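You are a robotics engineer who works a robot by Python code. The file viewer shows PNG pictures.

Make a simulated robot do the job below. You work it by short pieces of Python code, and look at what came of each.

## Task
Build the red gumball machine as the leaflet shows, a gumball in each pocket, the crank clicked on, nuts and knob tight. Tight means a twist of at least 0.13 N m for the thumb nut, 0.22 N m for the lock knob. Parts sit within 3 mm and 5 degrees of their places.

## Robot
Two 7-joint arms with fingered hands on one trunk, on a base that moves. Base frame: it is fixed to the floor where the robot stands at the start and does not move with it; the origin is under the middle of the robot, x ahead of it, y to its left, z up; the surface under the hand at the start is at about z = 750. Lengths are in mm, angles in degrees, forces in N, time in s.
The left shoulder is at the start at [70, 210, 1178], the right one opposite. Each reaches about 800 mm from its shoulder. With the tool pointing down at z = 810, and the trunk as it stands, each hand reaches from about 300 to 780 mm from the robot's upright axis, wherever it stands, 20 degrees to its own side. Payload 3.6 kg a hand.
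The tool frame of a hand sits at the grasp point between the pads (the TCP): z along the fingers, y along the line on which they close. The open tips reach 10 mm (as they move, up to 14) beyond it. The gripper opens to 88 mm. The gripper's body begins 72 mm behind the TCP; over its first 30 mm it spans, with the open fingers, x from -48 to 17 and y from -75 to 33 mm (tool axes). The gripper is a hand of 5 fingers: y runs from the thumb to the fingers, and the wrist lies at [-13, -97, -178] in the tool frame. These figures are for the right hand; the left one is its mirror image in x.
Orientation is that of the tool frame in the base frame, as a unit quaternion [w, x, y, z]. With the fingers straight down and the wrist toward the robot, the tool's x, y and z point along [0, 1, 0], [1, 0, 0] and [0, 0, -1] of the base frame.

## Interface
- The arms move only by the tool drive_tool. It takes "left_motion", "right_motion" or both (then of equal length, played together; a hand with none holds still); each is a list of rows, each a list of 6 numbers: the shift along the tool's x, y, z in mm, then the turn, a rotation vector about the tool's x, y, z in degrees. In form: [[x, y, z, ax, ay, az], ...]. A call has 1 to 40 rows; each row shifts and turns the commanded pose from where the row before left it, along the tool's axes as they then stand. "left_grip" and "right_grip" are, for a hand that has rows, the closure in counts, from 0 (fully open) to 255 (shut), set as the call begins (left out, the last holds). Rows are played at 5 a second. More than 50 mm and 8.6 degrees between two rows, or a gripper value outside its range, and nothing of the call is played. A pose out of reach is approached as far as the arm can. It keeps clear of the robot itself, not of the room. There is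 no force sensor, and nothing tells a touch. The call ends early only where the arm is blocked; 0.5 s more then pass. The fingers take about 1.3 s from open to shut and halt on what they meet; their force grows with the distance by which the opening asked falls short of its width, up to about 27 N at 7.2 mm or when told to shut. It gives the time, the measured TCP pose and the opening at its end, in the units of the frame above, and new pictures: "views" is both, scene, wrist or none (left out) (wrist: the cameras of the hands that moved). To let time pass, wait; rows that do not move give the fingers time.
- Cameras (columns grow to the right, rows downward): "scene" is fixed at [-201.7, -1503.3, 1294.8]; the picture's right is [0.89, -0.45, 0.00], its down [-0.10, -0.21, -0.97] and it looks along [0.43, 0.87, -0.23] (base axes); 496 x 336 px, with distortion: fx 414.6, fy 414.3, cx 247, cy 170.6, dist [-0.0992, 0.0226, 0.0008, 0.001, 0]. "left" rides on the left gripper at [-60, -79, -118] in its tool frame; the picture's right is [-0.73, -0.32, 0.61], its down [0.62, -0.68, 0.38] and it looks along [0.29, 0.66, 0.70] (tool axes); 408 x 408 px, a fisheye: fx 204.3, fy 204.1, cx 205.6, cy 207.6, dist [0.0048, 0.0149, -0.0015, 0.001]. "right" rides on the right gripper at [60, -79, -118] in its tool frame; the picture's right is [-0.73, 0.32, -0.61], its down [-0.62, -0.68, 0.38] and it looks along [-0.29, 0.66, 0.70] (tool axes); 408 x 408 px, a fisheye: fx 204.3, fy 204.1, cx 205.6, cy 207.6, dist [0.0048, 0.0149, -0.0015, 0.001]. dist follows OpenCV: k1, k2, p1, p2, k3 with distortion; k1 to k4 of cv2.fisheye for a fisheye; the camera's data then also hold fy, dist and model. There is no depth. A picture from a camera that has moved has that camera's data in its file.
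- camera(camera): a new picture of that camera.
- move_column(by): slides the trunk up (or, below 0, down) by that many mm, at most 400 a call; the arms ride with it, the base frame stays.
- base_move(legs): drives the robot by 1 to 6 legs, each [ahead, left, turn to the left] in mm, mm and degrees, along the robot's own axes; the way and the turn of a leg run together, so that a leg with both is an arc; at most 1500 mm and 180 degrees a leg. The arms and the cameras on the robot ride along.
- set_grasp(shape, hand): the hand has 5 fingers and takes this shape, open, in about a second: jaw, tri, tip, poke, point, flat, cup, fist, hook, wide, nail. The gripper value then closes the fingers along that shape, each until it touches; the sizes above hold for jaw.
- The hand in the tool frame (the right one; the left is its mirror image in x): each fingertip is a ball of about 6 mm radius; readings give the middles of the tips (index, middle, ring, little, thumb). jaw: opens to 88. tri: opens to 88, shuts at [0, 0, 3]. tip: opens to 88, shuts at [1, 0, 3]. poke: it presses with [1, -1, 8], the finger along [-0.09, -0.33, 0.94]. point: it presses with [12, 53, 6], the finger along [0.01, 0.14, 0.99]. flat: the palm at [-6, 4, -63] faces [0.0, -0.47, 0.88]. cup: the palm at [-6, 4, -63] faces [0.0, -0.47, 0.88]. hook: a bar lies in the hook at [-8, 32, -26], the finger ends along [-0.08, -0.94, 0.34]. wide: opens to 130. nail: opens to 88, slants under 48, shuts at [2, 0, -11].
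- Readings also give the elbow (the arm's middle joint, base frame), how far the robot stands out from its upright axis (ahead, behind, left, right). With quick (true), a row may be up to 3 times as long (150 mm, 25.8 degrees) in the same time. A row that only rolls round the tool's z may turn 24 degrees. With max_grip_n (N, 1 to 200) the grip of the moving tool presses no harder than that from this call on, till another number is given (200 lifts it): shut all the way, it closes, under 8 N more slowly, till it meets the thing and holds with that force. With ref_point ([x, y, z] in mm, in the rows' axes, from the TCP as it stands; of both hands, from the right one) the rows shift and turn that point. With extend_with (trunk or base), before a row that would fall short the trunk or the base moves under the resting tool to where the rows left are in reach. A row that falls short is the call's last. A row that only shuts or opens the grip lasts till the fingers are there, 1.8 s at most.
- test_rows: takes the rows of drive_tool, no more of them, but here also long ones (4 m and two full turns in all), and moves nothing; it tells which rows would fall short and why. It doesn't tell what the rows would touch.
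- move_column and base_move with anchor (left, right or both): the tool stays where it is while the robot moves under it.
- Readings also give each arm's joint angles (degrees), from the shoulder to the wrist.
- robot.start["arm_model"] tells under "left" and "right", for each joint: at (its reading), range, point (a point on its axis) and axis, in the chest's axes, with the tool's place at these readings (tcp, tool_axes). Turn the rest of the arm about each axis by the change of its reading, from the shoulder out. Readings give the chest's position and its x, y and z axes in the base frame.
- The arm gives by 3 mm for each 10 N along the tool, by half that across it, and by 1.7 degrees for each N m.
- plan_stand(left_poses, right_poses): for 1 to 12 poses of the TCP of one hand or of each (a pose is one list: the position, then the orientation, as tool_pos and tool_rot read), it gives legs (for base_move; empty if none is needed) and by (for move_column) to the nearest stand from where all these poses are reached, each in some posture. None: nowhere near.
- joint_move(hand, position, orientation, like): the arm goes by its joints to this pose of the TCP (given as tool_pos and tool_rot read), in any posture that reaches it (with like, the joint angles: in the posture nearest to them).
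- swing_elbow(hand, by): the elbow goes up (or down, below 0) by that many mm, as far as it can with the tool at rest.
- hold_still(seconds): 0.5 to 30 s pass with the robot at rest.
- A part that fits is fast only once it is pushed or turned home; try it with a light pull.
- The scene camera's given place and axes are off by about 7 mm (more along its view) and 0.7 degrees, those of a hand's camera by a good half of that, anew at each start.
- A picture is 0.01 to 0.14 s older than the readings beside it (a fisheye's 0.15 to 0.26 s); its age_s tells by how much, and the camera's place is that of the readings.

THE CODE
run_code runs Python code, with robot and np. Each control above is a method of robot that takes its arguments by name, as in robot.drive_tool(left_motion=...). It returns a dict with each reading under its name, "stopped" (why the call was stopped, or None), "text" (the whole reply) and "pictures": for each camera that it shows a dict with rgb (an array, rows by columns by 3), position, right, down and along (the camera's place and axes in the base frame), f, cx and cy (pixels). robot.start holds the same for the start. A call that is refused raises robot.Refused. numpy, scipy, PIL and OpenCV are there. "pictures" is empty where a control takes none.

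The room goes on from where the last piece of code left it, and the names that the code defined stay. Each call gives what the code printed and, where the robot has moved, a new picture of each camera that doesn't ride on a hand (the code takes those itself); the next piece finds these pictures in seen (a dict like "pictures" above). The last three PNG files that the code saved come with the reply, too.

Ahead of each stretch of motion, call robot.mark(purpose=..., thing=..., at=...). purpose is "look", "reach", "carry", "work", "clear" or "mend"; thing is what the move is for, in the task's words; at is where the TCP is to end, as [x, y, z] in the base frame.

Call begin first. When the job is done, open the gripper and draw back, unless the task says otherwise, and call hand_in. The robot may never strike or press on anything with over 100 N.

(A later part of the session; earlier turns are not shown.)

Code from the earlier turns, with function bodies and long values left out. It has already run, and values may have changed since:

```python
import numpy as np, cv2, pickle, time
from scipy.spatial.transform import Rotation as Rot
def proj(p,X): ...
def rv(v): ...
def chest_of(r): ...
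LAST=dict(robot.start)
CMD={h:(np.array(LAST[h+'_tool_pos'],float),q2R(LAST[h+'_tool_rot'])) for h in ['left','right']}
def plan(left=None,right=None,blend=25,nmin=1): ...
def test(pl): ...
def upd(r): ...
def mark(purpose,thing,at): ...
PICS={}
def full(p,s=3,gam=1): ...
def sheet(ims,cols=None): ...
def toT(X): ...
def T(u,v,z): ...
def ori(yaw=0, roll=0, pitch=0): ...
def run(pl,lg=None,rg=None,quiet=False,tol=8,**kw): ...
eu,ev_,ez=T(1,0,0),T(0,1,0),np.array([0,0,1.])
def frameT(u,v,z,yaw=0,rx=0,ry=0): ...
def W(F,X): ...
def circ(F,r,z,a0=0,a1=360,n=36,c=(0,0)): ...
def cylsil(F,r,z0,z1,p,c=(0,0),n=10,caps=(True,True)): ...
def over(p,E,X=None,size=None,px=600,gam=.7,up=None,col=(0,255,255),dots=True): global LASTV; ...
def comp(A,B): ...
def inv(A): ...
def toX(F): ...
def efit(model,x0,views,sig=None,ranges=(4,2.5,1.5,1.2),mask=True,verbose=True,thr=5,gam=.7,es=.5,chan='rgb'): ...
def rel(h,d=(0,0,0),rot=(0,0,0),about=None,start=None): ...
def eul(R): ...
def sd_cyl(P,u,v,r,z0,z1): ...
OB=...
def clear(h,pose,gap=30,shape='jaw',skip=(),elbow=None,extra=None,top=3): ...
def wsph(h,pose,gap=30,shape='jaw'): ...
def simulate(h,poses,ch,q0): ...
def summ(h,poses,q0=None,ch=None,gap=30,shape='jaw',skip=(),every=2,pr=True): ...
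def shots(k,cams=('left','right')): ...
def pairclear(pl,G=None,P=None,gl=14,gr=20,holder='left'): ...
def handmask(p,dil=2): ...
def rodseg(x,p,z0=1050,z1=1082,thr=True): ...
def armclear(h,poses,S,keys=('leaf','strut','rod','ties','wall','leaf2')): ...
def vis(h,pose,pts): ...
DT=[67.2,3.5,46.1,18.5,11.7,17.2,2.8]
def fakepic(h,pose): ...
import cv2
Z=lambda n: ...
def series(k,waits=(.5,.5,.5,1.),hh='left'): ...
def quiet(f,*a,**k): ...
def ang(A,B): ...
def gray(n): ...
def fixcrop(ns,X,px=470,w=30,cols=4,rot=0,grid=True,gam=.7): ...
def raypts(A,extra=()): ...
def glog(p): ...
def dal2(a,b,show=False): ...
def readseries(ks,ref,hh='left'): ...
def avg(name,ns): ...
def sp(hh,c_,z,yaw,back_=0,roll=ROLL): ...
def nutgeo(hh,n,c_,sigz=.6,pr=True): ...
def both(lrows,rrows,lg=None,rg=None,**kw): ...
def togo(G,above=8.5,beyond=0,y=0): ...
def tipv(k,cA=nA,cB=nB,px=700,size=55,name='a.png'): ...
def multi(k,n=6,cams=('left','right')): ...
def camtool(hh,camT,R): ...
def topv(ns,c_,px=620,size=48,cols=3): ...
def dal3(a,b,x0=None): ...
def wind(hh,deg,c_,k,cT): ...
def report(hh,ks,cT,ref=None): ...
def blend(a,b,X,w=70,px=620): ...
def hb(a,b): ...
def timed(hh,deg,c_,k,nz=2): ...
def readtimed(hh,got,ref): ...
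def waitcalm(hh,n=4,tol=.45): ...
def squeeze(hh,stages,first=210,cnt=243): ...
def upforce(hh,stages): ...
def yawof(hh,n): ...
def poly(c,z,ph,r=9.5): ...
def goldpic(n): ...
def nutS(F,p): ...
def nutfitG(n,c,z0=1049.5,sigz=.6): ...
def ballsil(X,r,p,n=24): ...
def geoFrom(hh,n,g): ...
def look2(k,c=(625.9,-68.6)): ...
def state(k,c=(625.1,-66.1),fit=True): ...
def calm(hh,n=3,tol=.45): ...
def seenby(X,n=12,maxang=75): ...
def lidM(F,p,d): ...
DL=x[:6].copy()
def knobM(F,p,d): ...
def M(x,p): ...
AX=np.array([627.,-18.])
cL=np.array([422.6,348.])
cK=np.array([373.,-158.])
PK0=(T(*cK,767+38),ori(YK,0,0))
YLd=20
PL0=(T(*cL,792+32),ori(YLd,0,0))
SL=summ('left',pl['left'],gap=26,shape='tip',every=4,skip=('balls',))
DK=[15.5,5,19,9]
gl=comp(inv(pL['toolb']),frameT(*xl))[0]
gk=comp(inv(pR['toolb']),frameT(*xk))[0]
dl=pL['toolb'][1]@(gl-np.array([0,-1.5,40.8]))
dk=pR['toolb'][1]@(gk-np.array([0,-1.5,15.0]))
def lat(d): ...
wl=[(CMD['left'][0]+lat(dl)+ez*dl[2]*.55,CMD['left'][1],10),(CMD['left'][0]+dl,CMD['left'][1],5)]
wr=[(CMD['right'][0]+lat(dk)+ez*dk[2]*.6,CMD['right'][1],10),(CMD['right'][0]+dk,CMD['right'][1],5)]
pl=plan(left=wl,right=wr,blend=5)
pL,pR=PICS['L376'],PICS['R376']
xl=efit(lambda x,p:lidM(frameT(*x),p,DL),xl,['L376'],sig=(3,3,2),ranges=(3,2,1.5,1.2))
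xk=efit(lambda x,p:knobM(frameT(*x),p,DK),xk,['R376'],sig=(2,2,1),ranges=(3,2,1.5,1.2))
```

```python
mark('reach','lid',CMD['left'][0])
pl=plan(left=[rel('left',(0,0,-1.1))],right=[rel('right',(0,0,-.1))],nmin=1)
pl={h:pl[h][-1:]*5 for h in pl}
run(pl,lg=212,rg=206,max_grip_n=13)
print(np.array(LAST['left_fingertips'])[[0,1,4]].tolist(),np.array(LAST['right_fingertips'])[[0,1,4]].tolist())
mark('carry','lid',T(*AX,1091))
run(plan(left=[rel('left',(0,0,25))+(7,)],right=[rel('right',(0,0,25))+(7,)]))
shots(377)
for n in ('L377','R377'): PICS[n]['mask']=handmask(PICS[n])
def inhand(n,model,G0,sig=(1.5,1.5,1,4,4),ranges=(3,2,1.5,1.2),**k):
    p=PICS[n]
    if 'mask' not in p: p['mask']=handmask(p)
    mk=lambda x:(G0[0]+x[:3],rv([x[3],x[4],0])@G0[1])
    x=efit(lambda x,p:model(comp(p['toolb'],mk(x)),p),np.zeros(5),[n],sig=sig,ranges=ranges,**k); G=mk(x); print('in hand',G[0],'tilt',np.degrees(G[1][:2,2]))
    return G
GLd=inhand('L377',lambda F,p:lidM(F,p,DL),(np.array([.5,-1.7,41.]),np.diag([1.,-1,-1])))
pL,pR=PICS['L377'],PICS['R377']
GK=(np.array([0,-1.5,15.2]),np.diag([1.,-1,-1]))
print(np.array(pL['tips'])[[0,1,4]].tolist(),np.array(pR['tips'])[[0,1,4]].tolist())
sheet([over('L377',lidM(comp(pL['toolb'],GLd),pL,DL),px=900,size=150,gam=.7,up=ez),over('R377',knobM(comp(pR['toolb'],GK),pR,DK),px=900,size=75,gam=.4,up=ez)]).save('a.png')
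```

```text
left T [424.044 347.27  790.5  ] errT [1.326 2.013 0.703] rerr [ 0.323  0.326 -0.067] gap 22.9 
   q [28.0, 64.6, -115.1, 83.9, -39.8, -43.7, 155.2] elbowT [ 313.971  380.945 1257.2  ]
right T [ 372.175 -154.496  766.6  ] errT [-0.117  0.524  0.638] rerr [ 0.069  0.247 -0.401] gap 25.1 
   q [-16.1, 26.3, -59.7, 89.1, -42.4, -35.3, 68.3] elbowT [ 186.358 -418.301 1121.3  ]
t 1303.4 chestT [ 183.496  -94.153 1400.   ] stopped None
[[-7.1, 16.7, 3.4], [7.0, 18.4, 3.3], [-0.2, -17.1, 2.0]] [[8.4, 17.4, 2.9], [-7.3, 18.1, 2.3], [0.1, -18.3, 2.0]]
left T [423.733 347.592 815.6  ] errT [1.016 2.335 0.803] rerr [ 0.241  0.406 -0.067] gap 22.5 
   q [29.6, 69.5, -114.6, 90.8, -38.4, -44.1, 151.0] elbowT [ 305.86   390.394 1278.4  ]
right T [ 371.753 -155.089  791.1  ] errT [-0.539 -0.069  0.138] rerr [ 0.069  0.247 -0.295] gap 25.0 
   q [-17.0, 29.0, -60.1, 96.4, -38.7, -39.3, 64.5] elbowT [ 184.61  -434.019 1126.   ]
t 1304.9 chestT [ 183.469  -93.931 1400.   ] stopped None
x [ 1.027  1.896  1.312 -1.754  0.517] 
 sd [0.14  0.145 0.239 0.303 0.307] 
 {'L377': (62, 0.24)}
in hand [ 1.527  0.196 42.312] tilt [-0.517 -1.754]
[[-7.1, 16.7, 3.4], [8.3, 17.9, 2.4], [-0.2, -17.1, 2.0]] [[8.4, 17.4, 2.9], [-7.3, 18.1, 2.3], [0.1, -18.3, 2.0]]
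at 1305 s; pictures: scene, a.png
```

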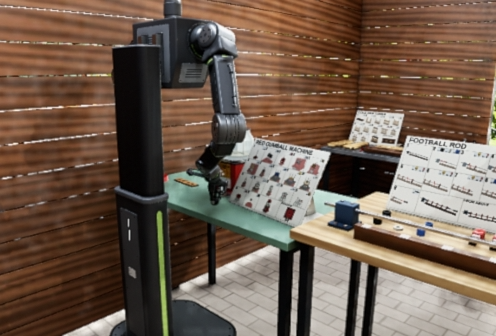

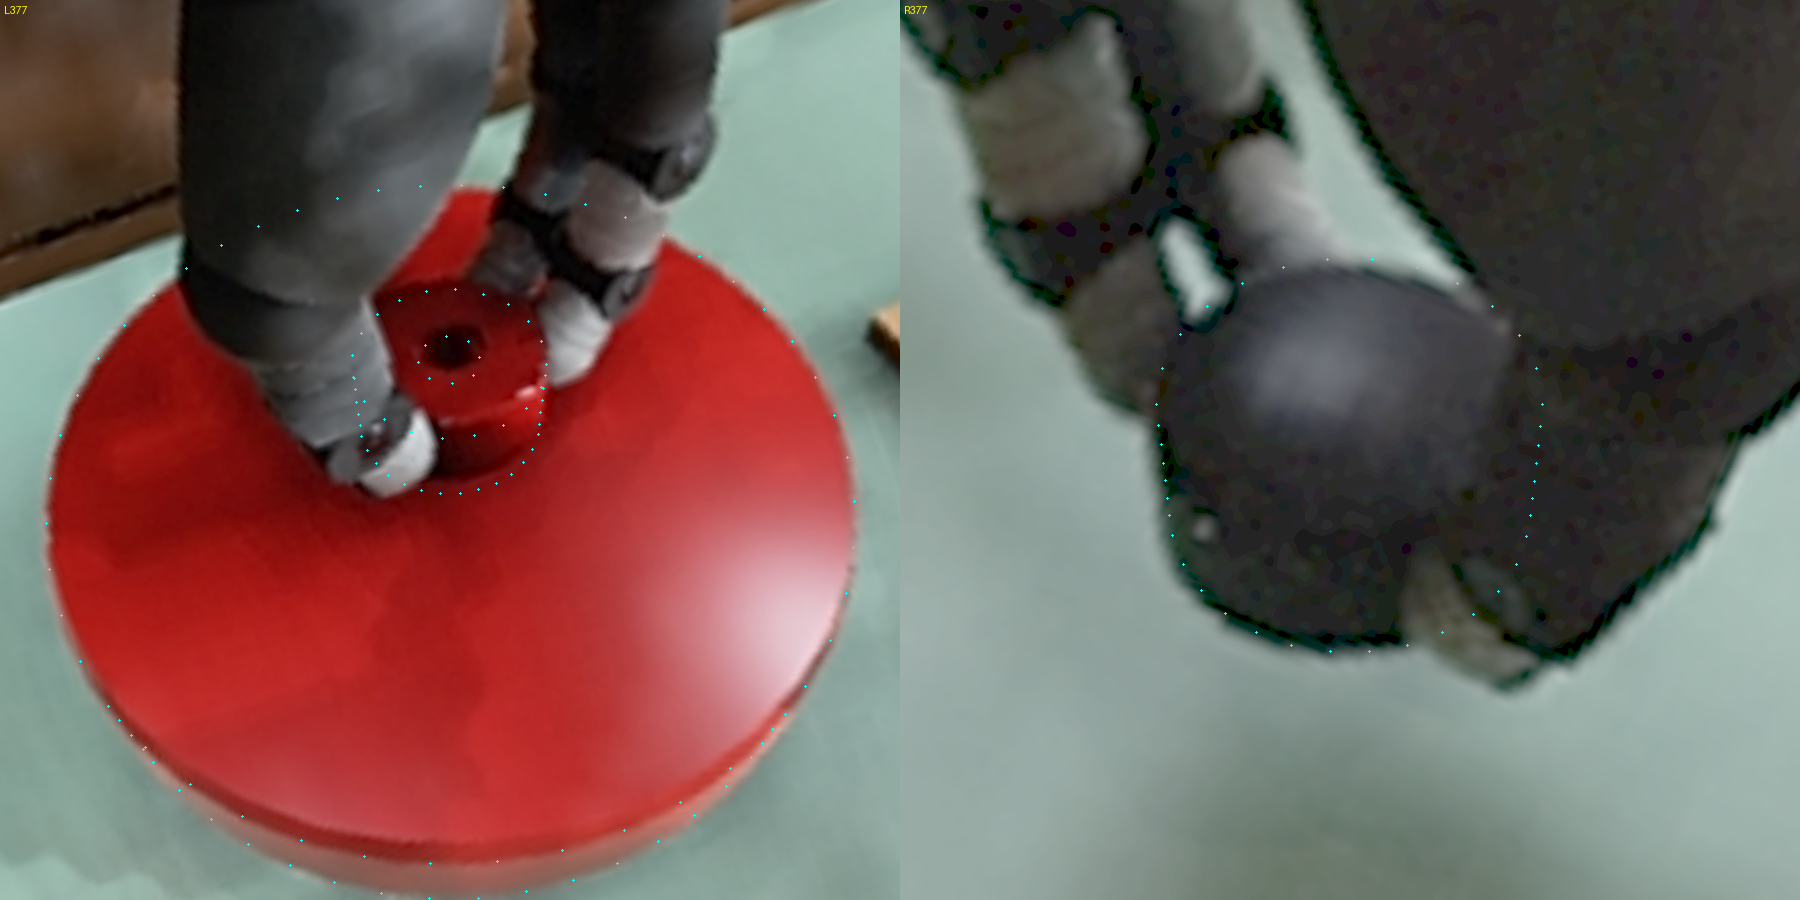

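```python
def redmask(p,er=0):
    a=p['rgb'].astype(float); red=(a[...,0]>1.6*a[...,1]+8)&(a[...,0]>1.6*a[...,2]+8)
    m=handmask(p).copy(); 
    core=cv2.erode(red.astype(np.uint8),np.ones((3,3),np.uint8))>0
    m[core]=0; return m
pL['mask']=redmask(pL)
ims=[]
for t0 in ((0,0),(-4,3),(4,-3),(-4,-3),(4,3)):
    R0=rv([t0[0],t0[1],0])@np.diag([1.,-1,-1]); hub=np.array([0.5,-1.5,3.5]); G0=(hub-R0@np.array([0,0,38.]),R0)
    G=inhand('L377',lambda F,p:lidM(F,p,DL),G0,sig=(3,3,2,6,6),ranges=(4,3,2,1.5,1.2),thr=3); print('   hub',W(G,np.array([0,0,38.])))
    ims.append(over('L377',lidM(comp(pL['toolb'],G),pL,DL),px=620,size=150,gam=.7,up=ez))
sheet(ims,3).save('a.png')
```

```text
x [ 0.452  1.396 -0.169  1.173 -1.5  ] 
 sd [0.145 0.158 0.205 0.281 0.279] 
 {'L377': (80, 0.29)}
in hand [ 0.952 -0.104 41.331] tilt [1.5   1.172]
   hub [1.947 0.674 3.352]
x [-1.469 -1.208 -0.073  4.629 -4.017] 
 sd [0.136 0.147 0.204 0.266 0.268] 
 {'L377': (78, 0.33)}
in hand [ 1.018 -0.059 41.282] tilt [1.016 0.629]
   hub [1.692 0.358 3.29 ]
x [ 2.319  3.947 -0.142 -2.686  1.39 ] 
 sd [0.143 0.155 0.205 0.28  0.28 ] 
 {'L377': (80, 0.3)}
in hand [ 0.832 -0.202 41.213] tilt [1.609 1.314]
   hub [1.899 0.67  3.238]
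x [ 2.444 -1.226 -0.103  4.874  1.761] 
 sd [0.137 0.152 0.198 0.276 0.26 ] 
 {'L377': (80, 0.32)}
in hand [ 0.956 -0.077 41.252] tilt [1.238 0.873]
   hub [1.777 0.502 3.265]
x [-0.632  3.214 -1.925 -3.901 -1.59 ] 
 sd [0.175 0.166 0.31  0.266 0.41 ] 
 {'L377': (74, 0.34)}
in hand [ 1.856 -0.936 39.431] tilt [-1.409  0.1  ]
   hub [ 0.921 -0.869  1.442]
at 1305 s; pictures: a.png
```

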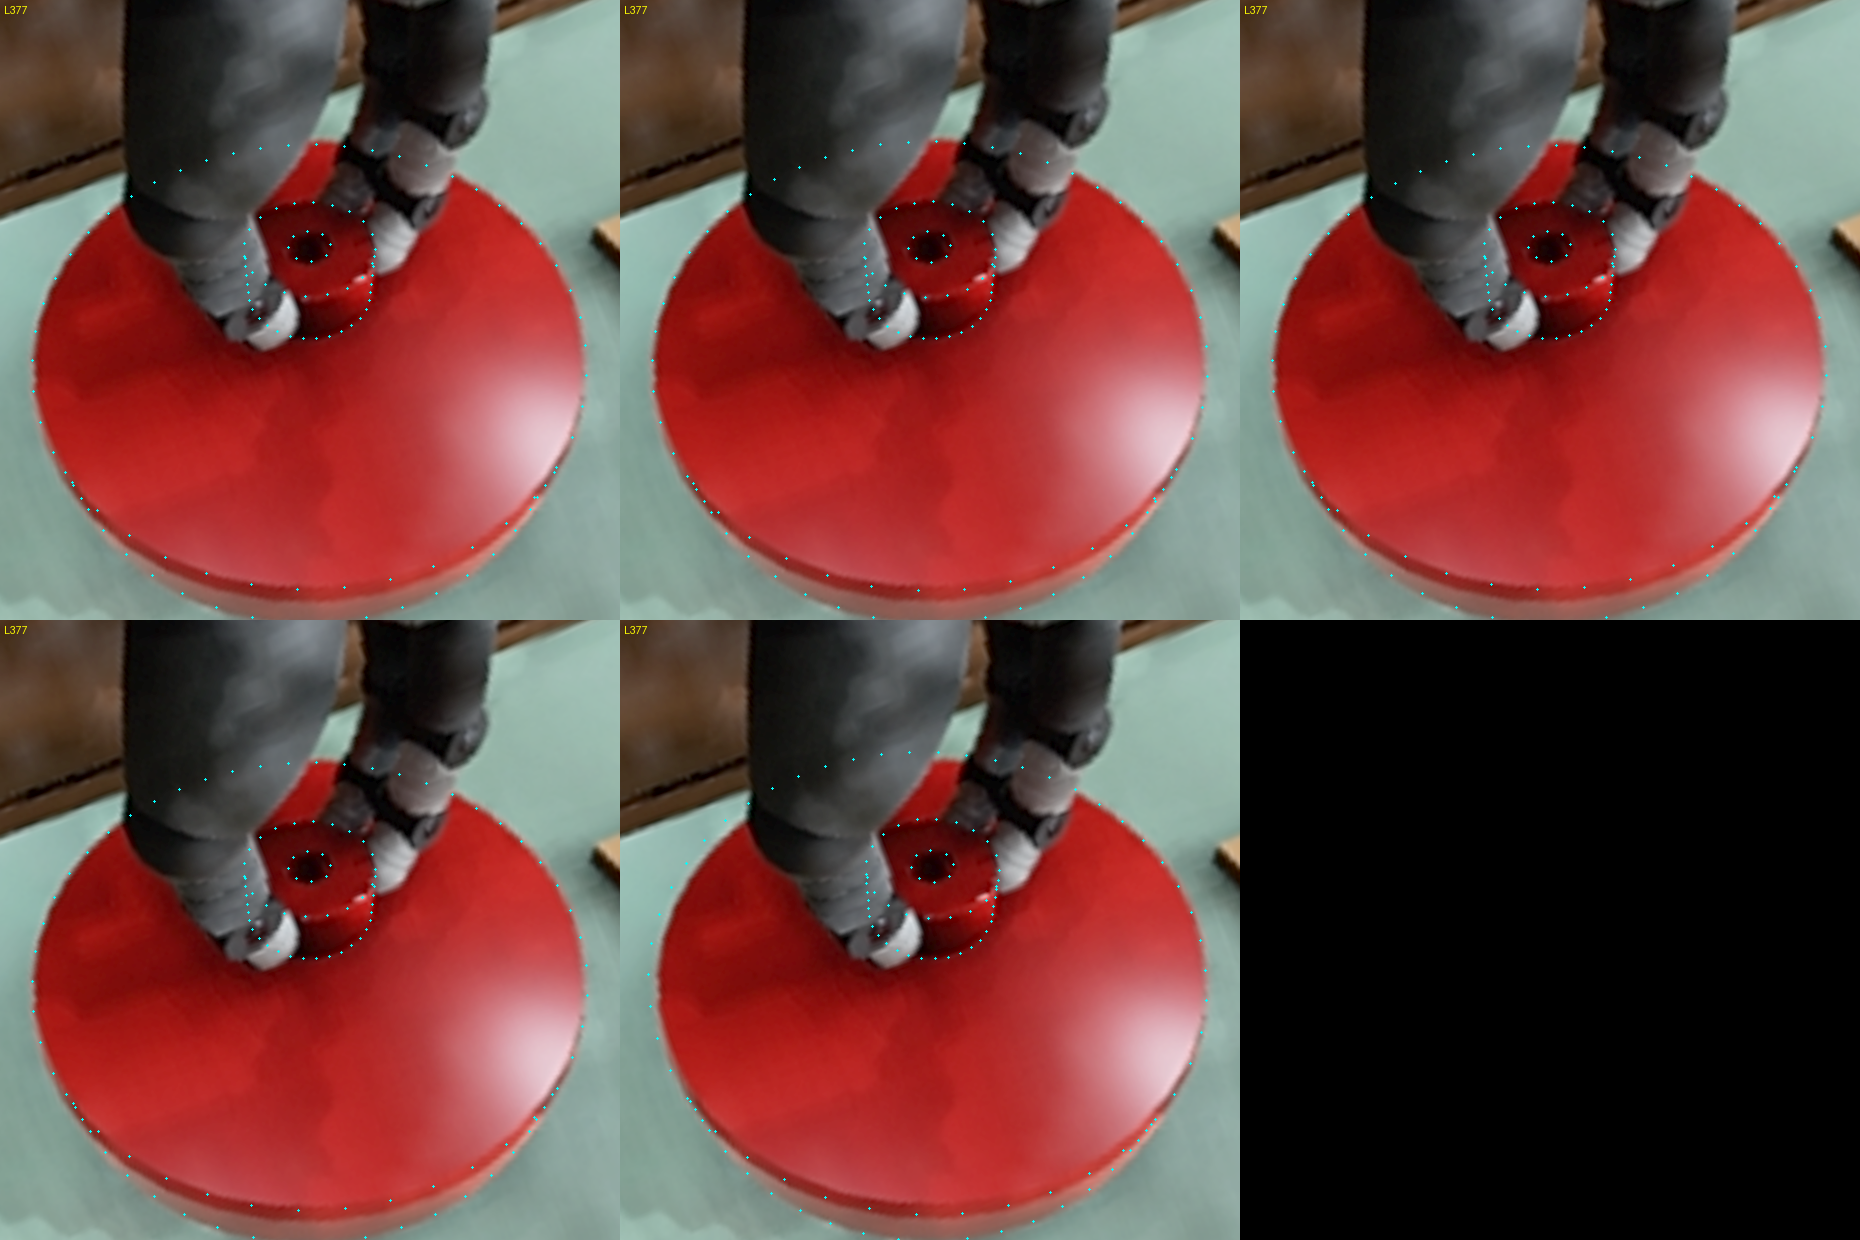

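```python
R0=rv([.9,-1.2,0])@np.diag([1.,-1,-1]); GLd=(np.array([.95,-.1,41.3]),R0); print(np.degrees(GLd[1][:2,2]))
OB.pop('balls',None); OB.pop('lid',None); OB.pop('knob',None)
ch=chest_of(LAST); qR=LAST['right_joint angles']
F0=frameT(*AX,0)
pts=np.vstack([circ(F0,67,z_,n=16) for z_ in (1049,1075,1140)])
KP=np.vstack([circ((np.zeros(3),np.eye(3)),15.5,z_,n=10) for z_ in (0,20)])
LP=np.vstack([circ((np.zeros(3),np.eye(3)),65.5,z_,n=24) for z_ in (0,23)])
def partclear(pose,G,P,keys=None):
    X=W(comp(pose,G),P); return min((round(float(f(X).min())),k) for k,f in OB.items() if keys is None or k in keys)
res=[]
for cu,cv,cz in [(u_,v_,z_) for u_ in (520,550,580) for v_ in (-170,-200) for z_ in (1085,1105)]:
 for yaw in (20,35,50):
  for roll in (0,15,30):
   for pitch in (-15,-30,-45):
    P=camtool('right',(cu,cv,cz),ori(yaw,roll,pitch))
    if vis('right',P,pts)<1: continue
    cl=min(clear('right',P,gap=26,shape='tri',top=1)[0],partclear(P,GK,KP))
    if cl[0]<28: continue
    H=wsph('right',P,26,'tri'); dl_=(sd_cyl(H[:,:3],*AX,66,1049,1145)-H[:,3]).min()
    if dl_<30: continue
    S=simulate('right',[(T(420,-170,950),ori(25,0,0)),(T(500,-180,1080),ori(yaw*.7+7,roll*.7,pitch*.7)),P],ch,qR)
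    if S[-1,7]>1: continue
    q=proj(fakepic('right',P),T(*AX,1090)[None])[0]
    res.append((abs(roll)+abs(pitch),cu,cv,cz,yaw,roll,pitch,toT(P[0]).round(),cl,round(dl_),S[-1].round(0),q.round()))
res.sort(key=lambda r:r[0]); print(len(res))
for r in res[:25]: print(*r[1:])
```

```text
[1.2 0.9]
10
550 -200 1105 50 0 -30 [ 678. -141. 1042.] (31, 'leaf') 45 [  35.   45.  -68.  105.   29.  -15.   22.    0.  397. -503. 1214.] [144.  96.]
520 -170 1085 35 0 -45 [ 669. -139. 1057.] (33, 'leaf') 45 [   8.   35.  -45.  110.  -30.  -15.   62.    0.  311. -467. 1144.] [115. 113.]
520 -170 1105 35 0 -45 [ 669. -139. 1077.] (46, 'ret') 45 [  11.   38.  -47.  113.  -26.  -18.   60.    0.  319. -476. 1153.] [100. 130.]
520 -200 1085 35 0 -45 [ 669. -169. 1057.] (34, 'leaf') 73 [   6.   39.  -42.  110.  -31.  -11.   65.    0.  301. -485. 1155.] [102. 102.]
520 -200 1105 35 0 -45 [ 669. -169. 1077.] (52, 'leaf') 73 [   9.   42.  -44.  114.  -27.  -15.   63.    0.  310. -496. 1165.] [ 88. 118.]
520 -200 1105 50 0 -45 [ 656. -132. 1077.] (36, 'ret') 30 [  21.   45.  -56.  110.   -8.   -3.   51.    0.  350. -505. 1186.] [129. 152.]
550 -200 1085 50 0 -45 [ 686. -132. 1057.] (43, 'ret') 43 [  24.   41.  -57.  100.   -8.    2.   50.    0.  368. -489. 1182.] [122. 120.]
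550 -200 1105 50 0 -45 [ 686. -132. 1077.] (45, 'ret') 43 [  27.   43.  -59.  104.   -4.   -1.   50.    0.  374. -498. 1192.] [109. 136.]
520 -170 1105 35 15 -45 [ 663. -132. 1063.] (32, 'ret') 40 [   7.   35.  -43.  109.  -21.  -12.   67.    0.  307. -465. 1142.] [ 94. 149.]
550 -200 1105 50 15 -45 [ 678. -126. 1063.] (32, 'ret') 38 [  27.   42.  -60.  100.    2.    4.   57.    0.  375. -493. 1189.] [103. 152.]
at 1305 s; pictures: none, as the robot has not moved
```

```python
PV=camtool('right',(550,-200,1087),ori(50,0,-45))
YP=-48
Flid=lambda z,c=AX:(T(c[0],c[1],z),np.eye(3))
def lidtool(c,z,yaw):
    # tool pose that holds the lid level with its base centre at c,z
    Rt=ori(yaw,0,0); up=Rt@GLd[1][:,2]; a=np.cross(up,ez); Rt=Rot.from_rotvec(a).as_matrix()@Rt
    return (T(c[0],c[1],z)-Rt@GLd[0],Rt)
P1=lidtool(AX,1119,YP); print(toT(P1[0]),eul(P1[1]))
wl=[(T(430,338,900),ori(15,0,0),25),(T(480,240,1110),ori(-15,0,0),35),(T(570,90,1178),ori(-38,0,0),32),(P1[0]+T(-8,12,12),P1[1],18),P1+(10,)]
wr=[(T(385,-165,880),ori(25,0,-3),30),(T(480,-180,1070),ori(35,0,-20),40),(T(620,-160,1092),ori(45,0,-38),35),PV+(20,)]
pl=plan(left=wl,right=wr,blend=50); print(len(pl['left']))
SL=summ('left',pl['left'],gap=23,shape='tri',every=3); SR=summ('right',pl['right'],gap=26,shape='tri',every=3)
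print(armclear('left',pl['left'],SL,('wall','globe','ret','rod')),armclear('right',pl['right'],SR,('leaf','leaf2','globe','ret','rod')))
print('lid',[partclear(p,GLd,np.vstack([LP,LP*[.5,.5,1],[[0,0,0]]]))[0] for p in pl['left']]); print('knob',min(partclear(p,GK,KP) for p in pl['right'][2:]))
print(pairclear(pl,GLd,LP,gl=23,gr=26)[-6:]); test(pl)
```

```text
[ 625.285  -18.807 1160.268] [-47.991   1.2    -0.9  ]
25
left
[[  30.538   71.683 -114.525   93.676  -38.841  -43.972  149.7      0.271  302.344  397.632 1289.473]
 [  37.354   85.23  -114.061  110.265  -35.665  -40.286  135.668    0.013  273.033  418.195 1351.723]
 [  42.997   99.213 -106.471  128.469  -19.92   -31.432  105.636    0.058  230.128  421.938 1410.348]
 [  35.018  109.398  -82.528  141.64    12.536  -25.509   72.275    0.042  211.071  413.576 1463.525]
 [  -5.688  111.603  -28.909  143.      34.427  -23.963   62.409   10.086  285.901  405.163 1497.058]
 [ -35.011  118.843   13.836  141.946   47.882  -28.95    58.957    0.087  362.336  380.116 1510.496]
 [ -47.127  130.339   28.725  136.392   48.773  -26.821   63.5      0.01   421.523  339.589 1524.236]
 [ -55.142  138.895   38.049  129.972   50.954  -26.153   63.152    0.011  463.315  303.021 1520.68 ]
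 [ -60.785  142.587   42.287  125.764   50.021  -26.958   63.808    0.162  484.456  285.704 1506.603]]
[((47, 24), 'rod'), ((70, 0), 'table'), ((88, 24), 'ret'), ((91, 24), 'ties'), ((105, 24), 'globe')]
right
[[ -16.974   30.02   -60.318   98.969  -37.765  -40.729   63.3      0.27   184.718 -437.432 1129.859]
 [ -18.227   36.138  -60.147  113.432  -34.108  -47.38    59.121    0.001  183.792 -466.372 1146.212]
 [ -16.459   43.069  -59.148  127.003  -29.808  -50.216   54.918    0.003  198.168 -497.055 1164.686]
 [ -11.697   50.137  -56.91   138.459  -23.122  -50.616   51.363    0.005  224.084 -525.633 1186.125]
 [  -0.627   57.393  -56.528  143.     -15.745  -45.068   53.328    9.099  266.106 -551.055 1214.284]
 [   9.004   56.548  -54.583  135.475   -8.521  -32.647   51.63     0.004  298.376 -548.592 1216.367]
 [  17.755   52.296  -55.131  122.136   -4.958  -16.658   50.168    0.002  330.965 -533.788 1208.743]
 [  21.57    46.636  -56.686  110.93    -5.168   -7.059   49.172    0.001  350.933 -511.988 1193.922]
 [  24.536   41.421  -57.656  100.646   -5.703    1.34    48.536    0.122  368.562 -490.165 1182.809]]
[((43, 0), 'table'), ((43, 21), 'leaf'), ((47, 23), 'ret'), ((51, 23), 'globe'), ((58, 21), 'ties')]
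[((48, 5), 'wall'), ((189, 24), 'rod'), ((226, 24), 'ret'), ((232, 24), 'globe')] [((51, 24), 'leaf'), ((159, 24), 'ret'), ((162, 24), 'globe'), ((212, 24), 'rod')]
lid [35, 60, 85, 110, 141, 158, 172, 186, 178, 167, 154, 130, 107, 88, 77, 71, 55, 41, 30, 27, 27, 25, 23, 16, 12]
knob (42, 'ret')
[(153, 109), (136, 91), (121, 74), (110, 61), (103, 53), (100, 50)]
25 rows: left hand would fall short: row 11, 12, 14 (row 11: joint 4 at its end (1 is at the shoulder); short by 8.0 mm and 1.0 degrees; another posture of the arm reaches the last pose; with extend_with the robot looks for a place from which the rows are in reach)
right hand would fall short: row 12, 13 (row 12: joint 4 at its end (1 is at the shoulder); short by 10.0 mm and 1.0 degrees; another posture of the arm reaches the last pose; with extend_with the robot looks for a place from which the rows are in reach)
left fingertips at the last pose, as now bent (base frame): [[607.0, 178.0, 1157.0], [616.0, 190.0, 1157.0], [602.0, 211.0, 1215.0], [606.0, 220.0, 1219.0], [582.0, 200.0, 1157.0]]
right fingertips at the last pose, as now bent (base frame): [[689.0, 120.0, 1070.0], [703.0, 115.0, 1070.0], [696.0, 58.0, 1095.0], [704.0, 50.0, 1097.0], [687.0, 92.0, 1045.0]]
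at 1305 s; pictures: scene
```

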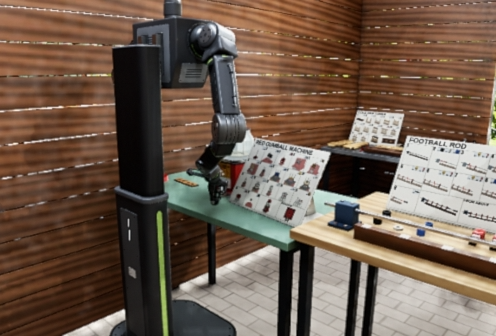

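```python
wl=[(T(450,340,880),ori(15,0,0),25),(T(600,290,1010),ori(-15,0,0),35),(T(655,140,1165),ori(-38,0,0),32),(P1[0]+T(3,16,12),P1[1],18),P1+(10,)]
wr=[(T(400,-165,870),ori(25,0,-3),30),(T(520,-165,1010),ori(35,0,-17),40),(T(605,-155,1088),ori(43,0,-32),35),PV+(20,)]
pl=plan(left=wl,right=wr,blend=50); print(len(pl['left']))
SL=summ('left',pl['left'],gap=23,shape='tri',every=3); SR=summ('right',pl['right'],gap=26,shape='tri',every=3)
print(armclear('left',pl['left'],SL,('wall','globe','ret','rod')),armclear('right',pl['right'],SR,('leaf','leaf2','globe','ret','rod')))
print('lid',[partclear(p,GLd,np.vstack([LP,LP*[.5,.5,1],[[0,0,0]]]))[0] for p in pl['left']]); print('knob',min(partclear(p,GK,KP) for p in pl['right'][2:]))
print(pairclear(pl,GLd,LP,gl=23,gr=26)[-6:]); test(pl)
ps=[lidtool(AX,z,YP) for z in (1100,1075,1049)]; print(simulate('left',ps,ch,SL[-1,:7]).round())
```

```text
27
left
[[  30.895   71.338 -114.403   93.088  -38.553  -43.387  149.438    0.253  303.972  396.888 1288.344]
 [  41.174   81.953 -113.22   105.762  -31.582  -35.489  131.151    0.035  288.01   414.717 1340.455]
 [  56.583   86.032 -110.649  110.203   -2.624  -21.651   90.774    0.174  285.682  418.86  1365.036]
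 [  75.515   84.439 -113.128  111.314   48.592  -21.77    34.639    0.024  302.682  417.457 1375.102]
 [  84.233   81.258 -109.292  118.049   63.523  -32.921   20.929    0.007  323.41   413.775 1383.318]
 [  91.722   73.488 -104.511  119.453   75.676  -42.297   13.757    0.005  365.351  400.892 1396.491]
 [  92.19    67.141 -103.649  122.903   71.193  -44.241   21.122    0.001  396.373  386.502 1399.067]
 [  91.685   59.993 -102.85   125.344   65.783  -46.118   29.12     0.001  429.103  366.304 1399.176]
 [  90.615   52.438 -101.996  126.081   61.032  -48.116   35.945    0.288  460.653  340.694 1396.641]
 [  89.188   50.184 -102.121  125.773   58.051  -48.542   38.834    0.055  469.21   332.295 1391.244]]
[((47, 26), 'rod'), ((69, 0), 'table'), ((88, 26), 'ret'), ((91, 26), 'ties'), ((105, 26), 'globe')]
right
[[ -16.658   29.77   -60.297   98.334  -37.646  -40.424   63.342    0.225  186.058 -436.221 1128.945]
 [ -16.333   34.885  -60.081  110.005  -32.949  -45.737   59.222    0.001  191.284 -460.596 1140.795]
 [ -12.943   39.741  -59.504  119.757  -27.172  -48.11    54.732    0.002  210.152 -482.653 1151.395]
 [  -6.299   44.217  -58.551  126.825  -19.251  -47.677   50.201    0.003  241.252 -501.917 1162.841]
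 [   1.901   48.077  -57.164  131.297  -10.091  -45.66    46.465    0.003  275.346 -517.651 1177.774]
 [   9.225   50.502  -55.556  130.928   -3.408  -38.037   44.637    0.002  302.658 -527.163 1192.073]
 [  16.988   51.367  -55.051  126.748    2.53   -27.475   42.853    0.003  329.493 -530.425 1204.221]
 [  19.84    48.164  -55.881  117.43     2.859  -16.248   41.619    0.3    343.03  -518.16  1196.547]
 [  23.013   43.92   -57.223  106.536    2.764   -4.601   40.684    0.001  359.648 -500.822 1187.546]
 [  24.741   41.522  -57.947  100.646    2.586    1.337   40.394    0.112  369.109 -490.541 1183.424]]
[((40, 23), 'leaf'), ((41, 0), 'table'), ((46, 24), 'ret'), ((50, 24), 'globe'), ((53, 21), 'ties')]
[((52, 6), 'wall'), ((189, 26), 'rod'), ((226, 26), 'ret'), ((232, 26), 'globe')] [((51, 26), 'leaf'), ((159, 26), 'ret'), ((162, 26), 'globe'), ((212, 26), 'rod')]
lid [34, 57, 79, 102, 124, 145, 156, 165, 163, 144, 123, 105, 94, 79, 71, 70, 67, 63, 48, 33, 23, 23, 24, 25, 23, 15, 12]
knob (40, 'leaf')
[(148, 101), (132, 85), (118, 68), (108, 58), (103, 52), (100, 50)]
27 rows: every row is in reach
left fingertips at the last pose, as now bent (base frame): [[607.0, 178.0, 1157.0], [616.0, 190.0, 1157.0], [602.0, 211.0, 1215.0], [606.0, 220.0, 1220.0], [582.0, 200.0, 1158.0]]
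right fingertips at the last pose, as now bent (base frame): [[689.0, 121.0, 1070.0], [703.0, 115.0, 1070.0], [696.0, 58.0, 1095.0], [704.0, 50.0, 1097.0], [687.0, 93.0, 1045.0]]
[[  87.   50. -103.  125.   55.  -47.   40.    0.  470.  331. 1381.]
 [  83.   49. -104.  123.   50.  -45.   41.    0.  471.  328. 1368.]
 [  80.   48. -105.  121.   46.  -43.   42.    0.  472.  325. 1354.]]
at 1305 s; pictures: scene
```

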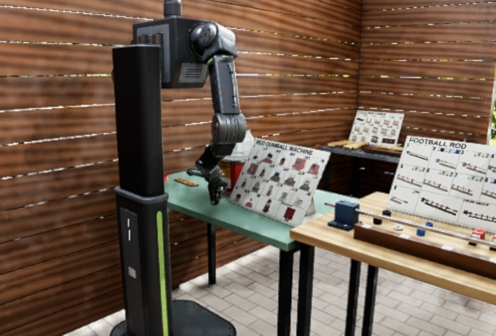

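```python
mark('carry','lid',P1[0]); run(pl)
shots(378)
pL,pR=PICS['L378'],PICS['R378']
sheet([full(pL,2),full(pR,2)],2).save('a.png')
```

```text
left T [ 627.097  -18.49  1159.2  ] errT [ 1.813  0.317 -1.068] rerr [ 0.204  0.392 -0.159] gap 22.3 
   q [89.1, 50.3, -101.1, 126.3, 59.0, -49.6, 38.3] elbowT [ 470.129  332.117 1389.   ]
right T [ 685.36  -132.265 1059.1  ] errT [-0.143 -0.407 -0.323] rerr [ 0.062  0.007 -0.058] gap 25.5 
   q [24.0, 42.2, -57.3, 102.1, 3.2, 0.9, 39.6] elbowT [ 363.467 -493.642 1180.9  ]
t 1312.1 chestT [ 186.057  -95.908 1397.2  ] stopped None
at 1313 s; pictures: scene, a.png
```

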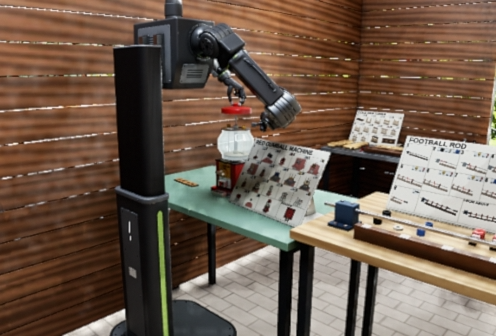

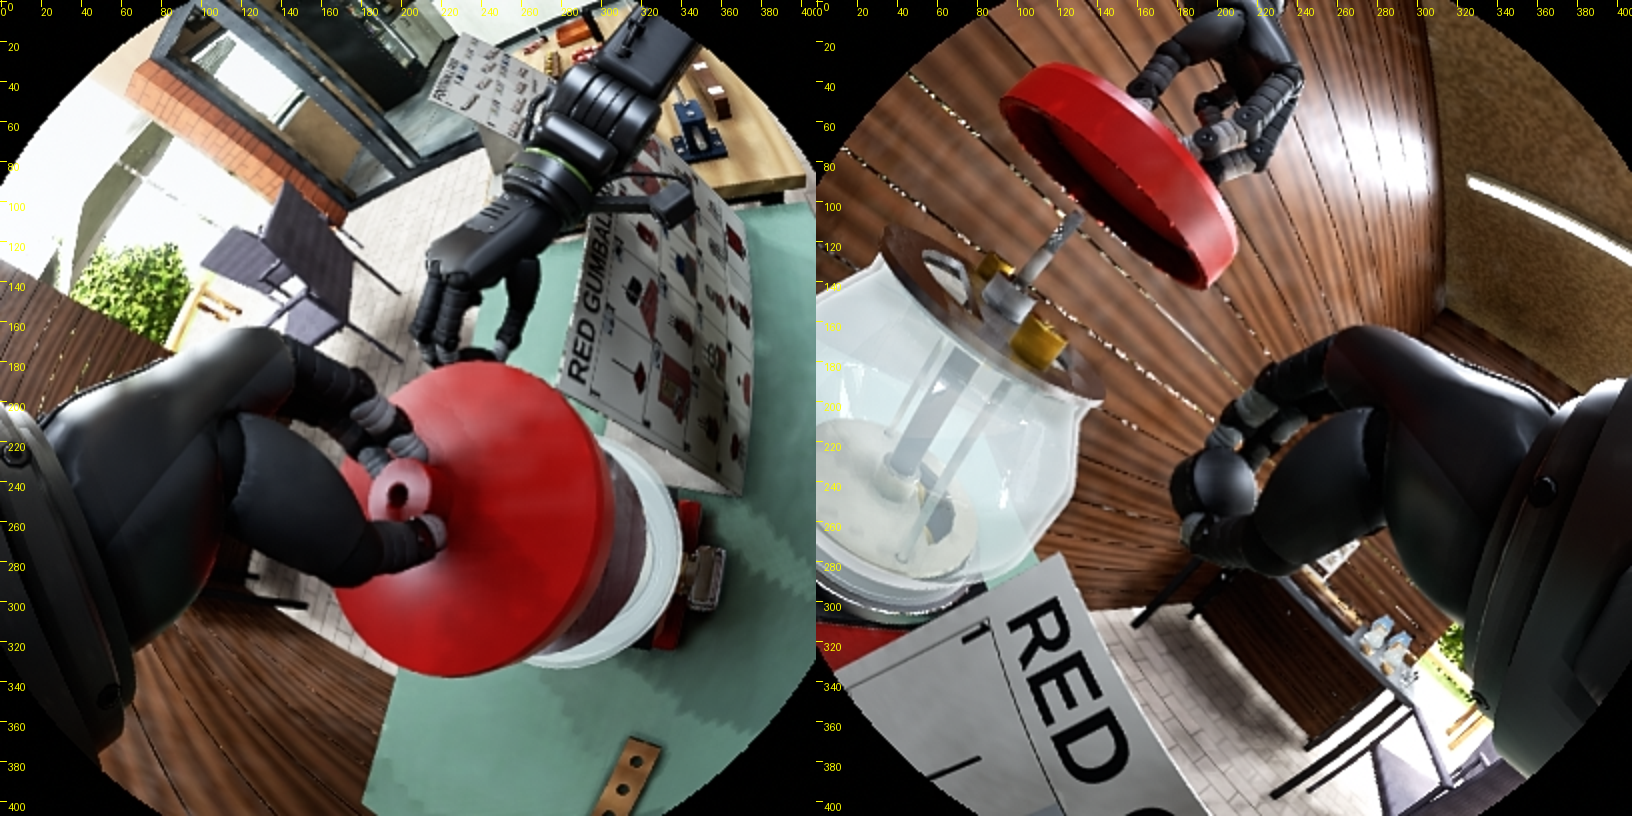

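```python
print(DT)
pL['mask']=redmask(pL); pR['mask']=handmask(pR)
def lidM2(F,p,d=None):
    R0,h0,rh,h1,h2,rb=DL if d is None else d
    q=F[1].T@(p['position']-F[0])
    if q[2]>h0+8: return lidM(F,p,DL if d is None else d)
    az=np.degrees(np.arctan2(q[1],q[0])); h=np.degrees(np.arccos(R0/np.hypot(q[0],q[1])))
    E=cylsil(F,R0,1,h0-1,p,n=10,caps=(False,False))+[circ(F,R0,h0,az-h+4,az+h-4,24),circ(F,R0,0,az-h+4,az+h-4,24)]
    if q[2]<0: E+=[circ(F,R0,0,az+h+4,az+360-h-4,24)]
    return E
Fl=comp(pL['toolb'],GLd); print(toX(Fl))
x0=toX(Fl)
def mkF(x): return frameT(x[0],x[1],x[2],0,x[3],x[4])
up=toT(Fl[1][:,2]); x0=[*toT(Fl[0]),-np.degrees(up[1]),np.degrees(up[0])]
xR=efit(lambda x,p:lidM2(mkF(x),p),x0,['R378'],sig=(3,3,3,4,4),ranges=(4,3,2,1.5,1.2))
xL=efit(lambda x,p:lidM2(mkF(x),p),x0,['L378'],sig=(3,3,3,4,4),ranges=(3,2,1.5,1.2),thr=3)
xB=efit(lambda x,p:lidM2(mkF(x),p),xR,['L378','R378'],sig=(3,3,3,4,4),ranges=(3,2,1.5,1.2),thr=3)
Ft=frameT(*AX,1045.5,0)
E=[circ(Ft,67.2,4,n=60)]+rodseg(AX,pR,1066,1082)+cylsil(Ft,12,4,18,pR,n=5)
sheet([over('L378',lidM2(mkF(xL),pL)+E[:1],X=T(*AX,1110),px=930,size=200,gam=.7,up=ez),over('R378',lidM2(mkF(xR),pR)+E,X=T(*AX,1100),px=930,size=160,gam=.7)]).save('a.png')
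```

```text
[67.2, 3.5, 46.1, 18.5, 11.7, 17.2, 2.8]
[ 628.077  -16.702 1118.505   41.862    0.173    0.46 ]
x [ 626.937  -22.627 1117.662    0.797   -0.77 ] 
 sd [0.178 0.298 0.128 0.131 0.125] 
 {'R378': (82, 0.36)}
x [ 627.983  -16.164 1118.783   -0.754    0.506] 
 sd [0.162 0.108 0.2   0.213 0.37 ] 
 {'L378': (75, 0.23)}
x [ 626.855  -22.686 1117.66     0.86    -0.708] 
 sd [0.107 0.157 0.111 0.115 0.121] 
 {'L378': (45, 0.25), 'R378': (79, 0.31)}
at 1313 s; pictures: a.png
```

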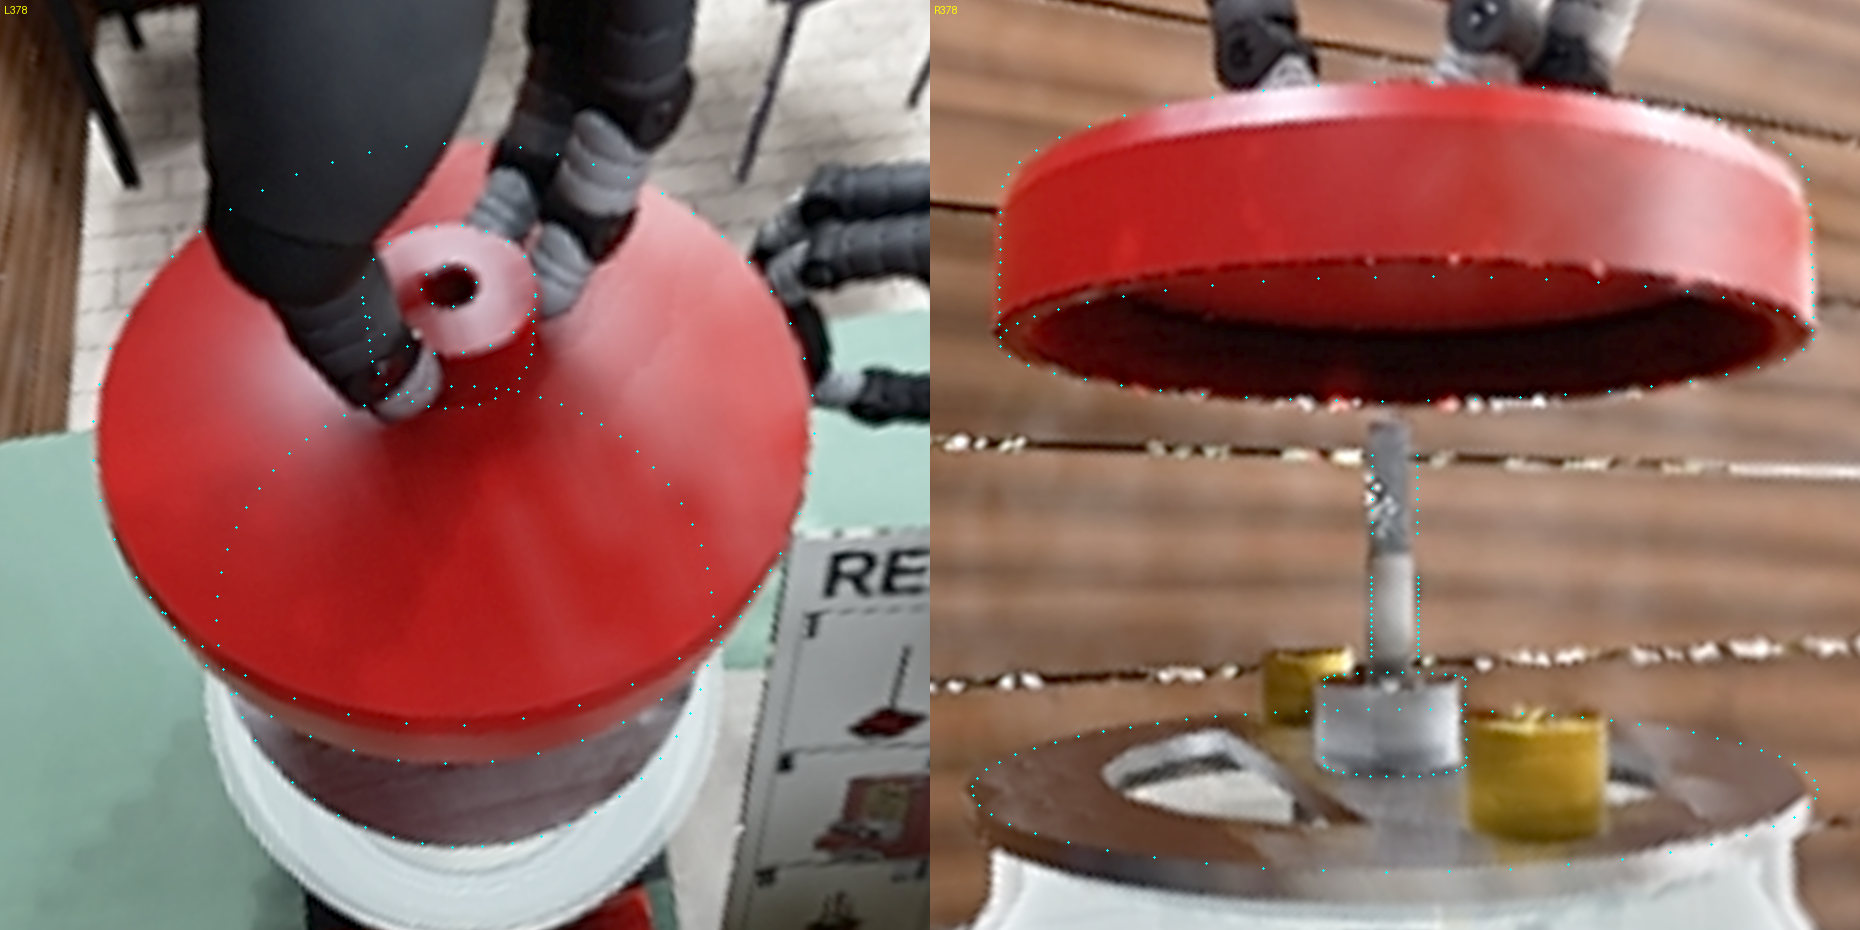

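```python
def lidM3(F,p,d=None):
    R0,hs,R1,h0,rh,h1,h2,rb=DL3 if d is None else d
    q=F[1].T@(p['position']-F[0]); az=np.degrees(np.arctan2(q[1],q[0])); h=np.degrees(np.arccos(min(67/np.hypot(q[0],q[1]),.999)))
    hi=p.get('lidhi',q[2]>40)
    E=cylsil(F,R0,1,hs-1,p,n=8 if not hi else 3,caps=(False,False))+[circ(F,R0,0,az-h+4,az+h-4,22),circ(F,R0,hs,az-h+4,az+h-4,18)]
    if hi: 
        E+=[circ(F,R1,h0,az-h,az+h,14),circ(F,R1,h0,az+125,az+235,14),circ(F,R0,hs,az+h+4,az+100,8),circ(F,R0,hs,az-100,az-h-4,8)]+cylsil(F,rh,h1,h2,p,n=5,caps=(True,False))+[circ(F,rh,h2,n=20),circ(F,rb,h2,n=10)]
    else:
        E+=[circ(F,R1,h0,az-h+10,az+h-10,18)]
        if q[2]<-8: E+=[circ(F,R0,0,az+h+4,az+360-h-4,22)]
    return E
DL3=[67,19.3,64.6,22.6,14.3,30.6,44.7,4.7]
PICS['L375']['mask']=redmask(PICS['L375']); PICS['L376']['mask']=redmask(PICS['L376'])
vs=['L378','R378','L375','L142']
def M(x,p):
    n=p['name']; d=x[:8]
    if n=='L378': return lidM3(mkF(x[8:13]),p,d)
    if n=='R378': return lidM3(mkF(np.r_[x[8:11]+x[13:16],x[11:13]]),p,d)
    if n=='L375': return lidM3(frameT(*x[16:19]),p,d)
    return lidM3(frameT(*x[19:22]),p,d)
x0=np.r_[DL3,628.3,-17.5,1118.0,.5,-.3,0,0,0,420.5,347.3,750.3,422.5,349,748]
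x=efit(M,x0,vs,sig=[1,1.5,1.5,1,.3,.7,.7,.3,2,2,2,2,2,1,1,1,2,2,1,2,2,1.5],ranges=(3,2,1.5,1.2),thr=3)
DL3=list(x[:8]); XJ=x.copy()
sheet([over('L378',M(x,pL),X=T(*AX,1120),px=930,size=170,gam=.7,up=ez),over('R378',M(x,pR),X=T(*AX,1100),px=930,size=160,gam=.7)]).save('a.png')
```

```text
x [  66.98    17.116   65.57    21.62    14.642   29.636   43.517    4.67   630.208  -16.118 1118.189   -0.208    0.105   -1.58    -2.024    1.04   421.771  349.085
  749.287  422.921  349.834  748.46 ] 
 sd [0.188 0.144 0.197 0.14  0.096 0.284 0.215 0.132 0.284 0.094 0.423 0.095 0.099 0.196 0.562 0.499 0.16  0.238 0.514 0.415 0.694 0.487] 
 {'L378': (103, 0.17), 'R378': (96, 0.19), 'L375': (135, 0.21), 'L142': (101, 0.19)}
at 1313 s; pictures: a.png
```

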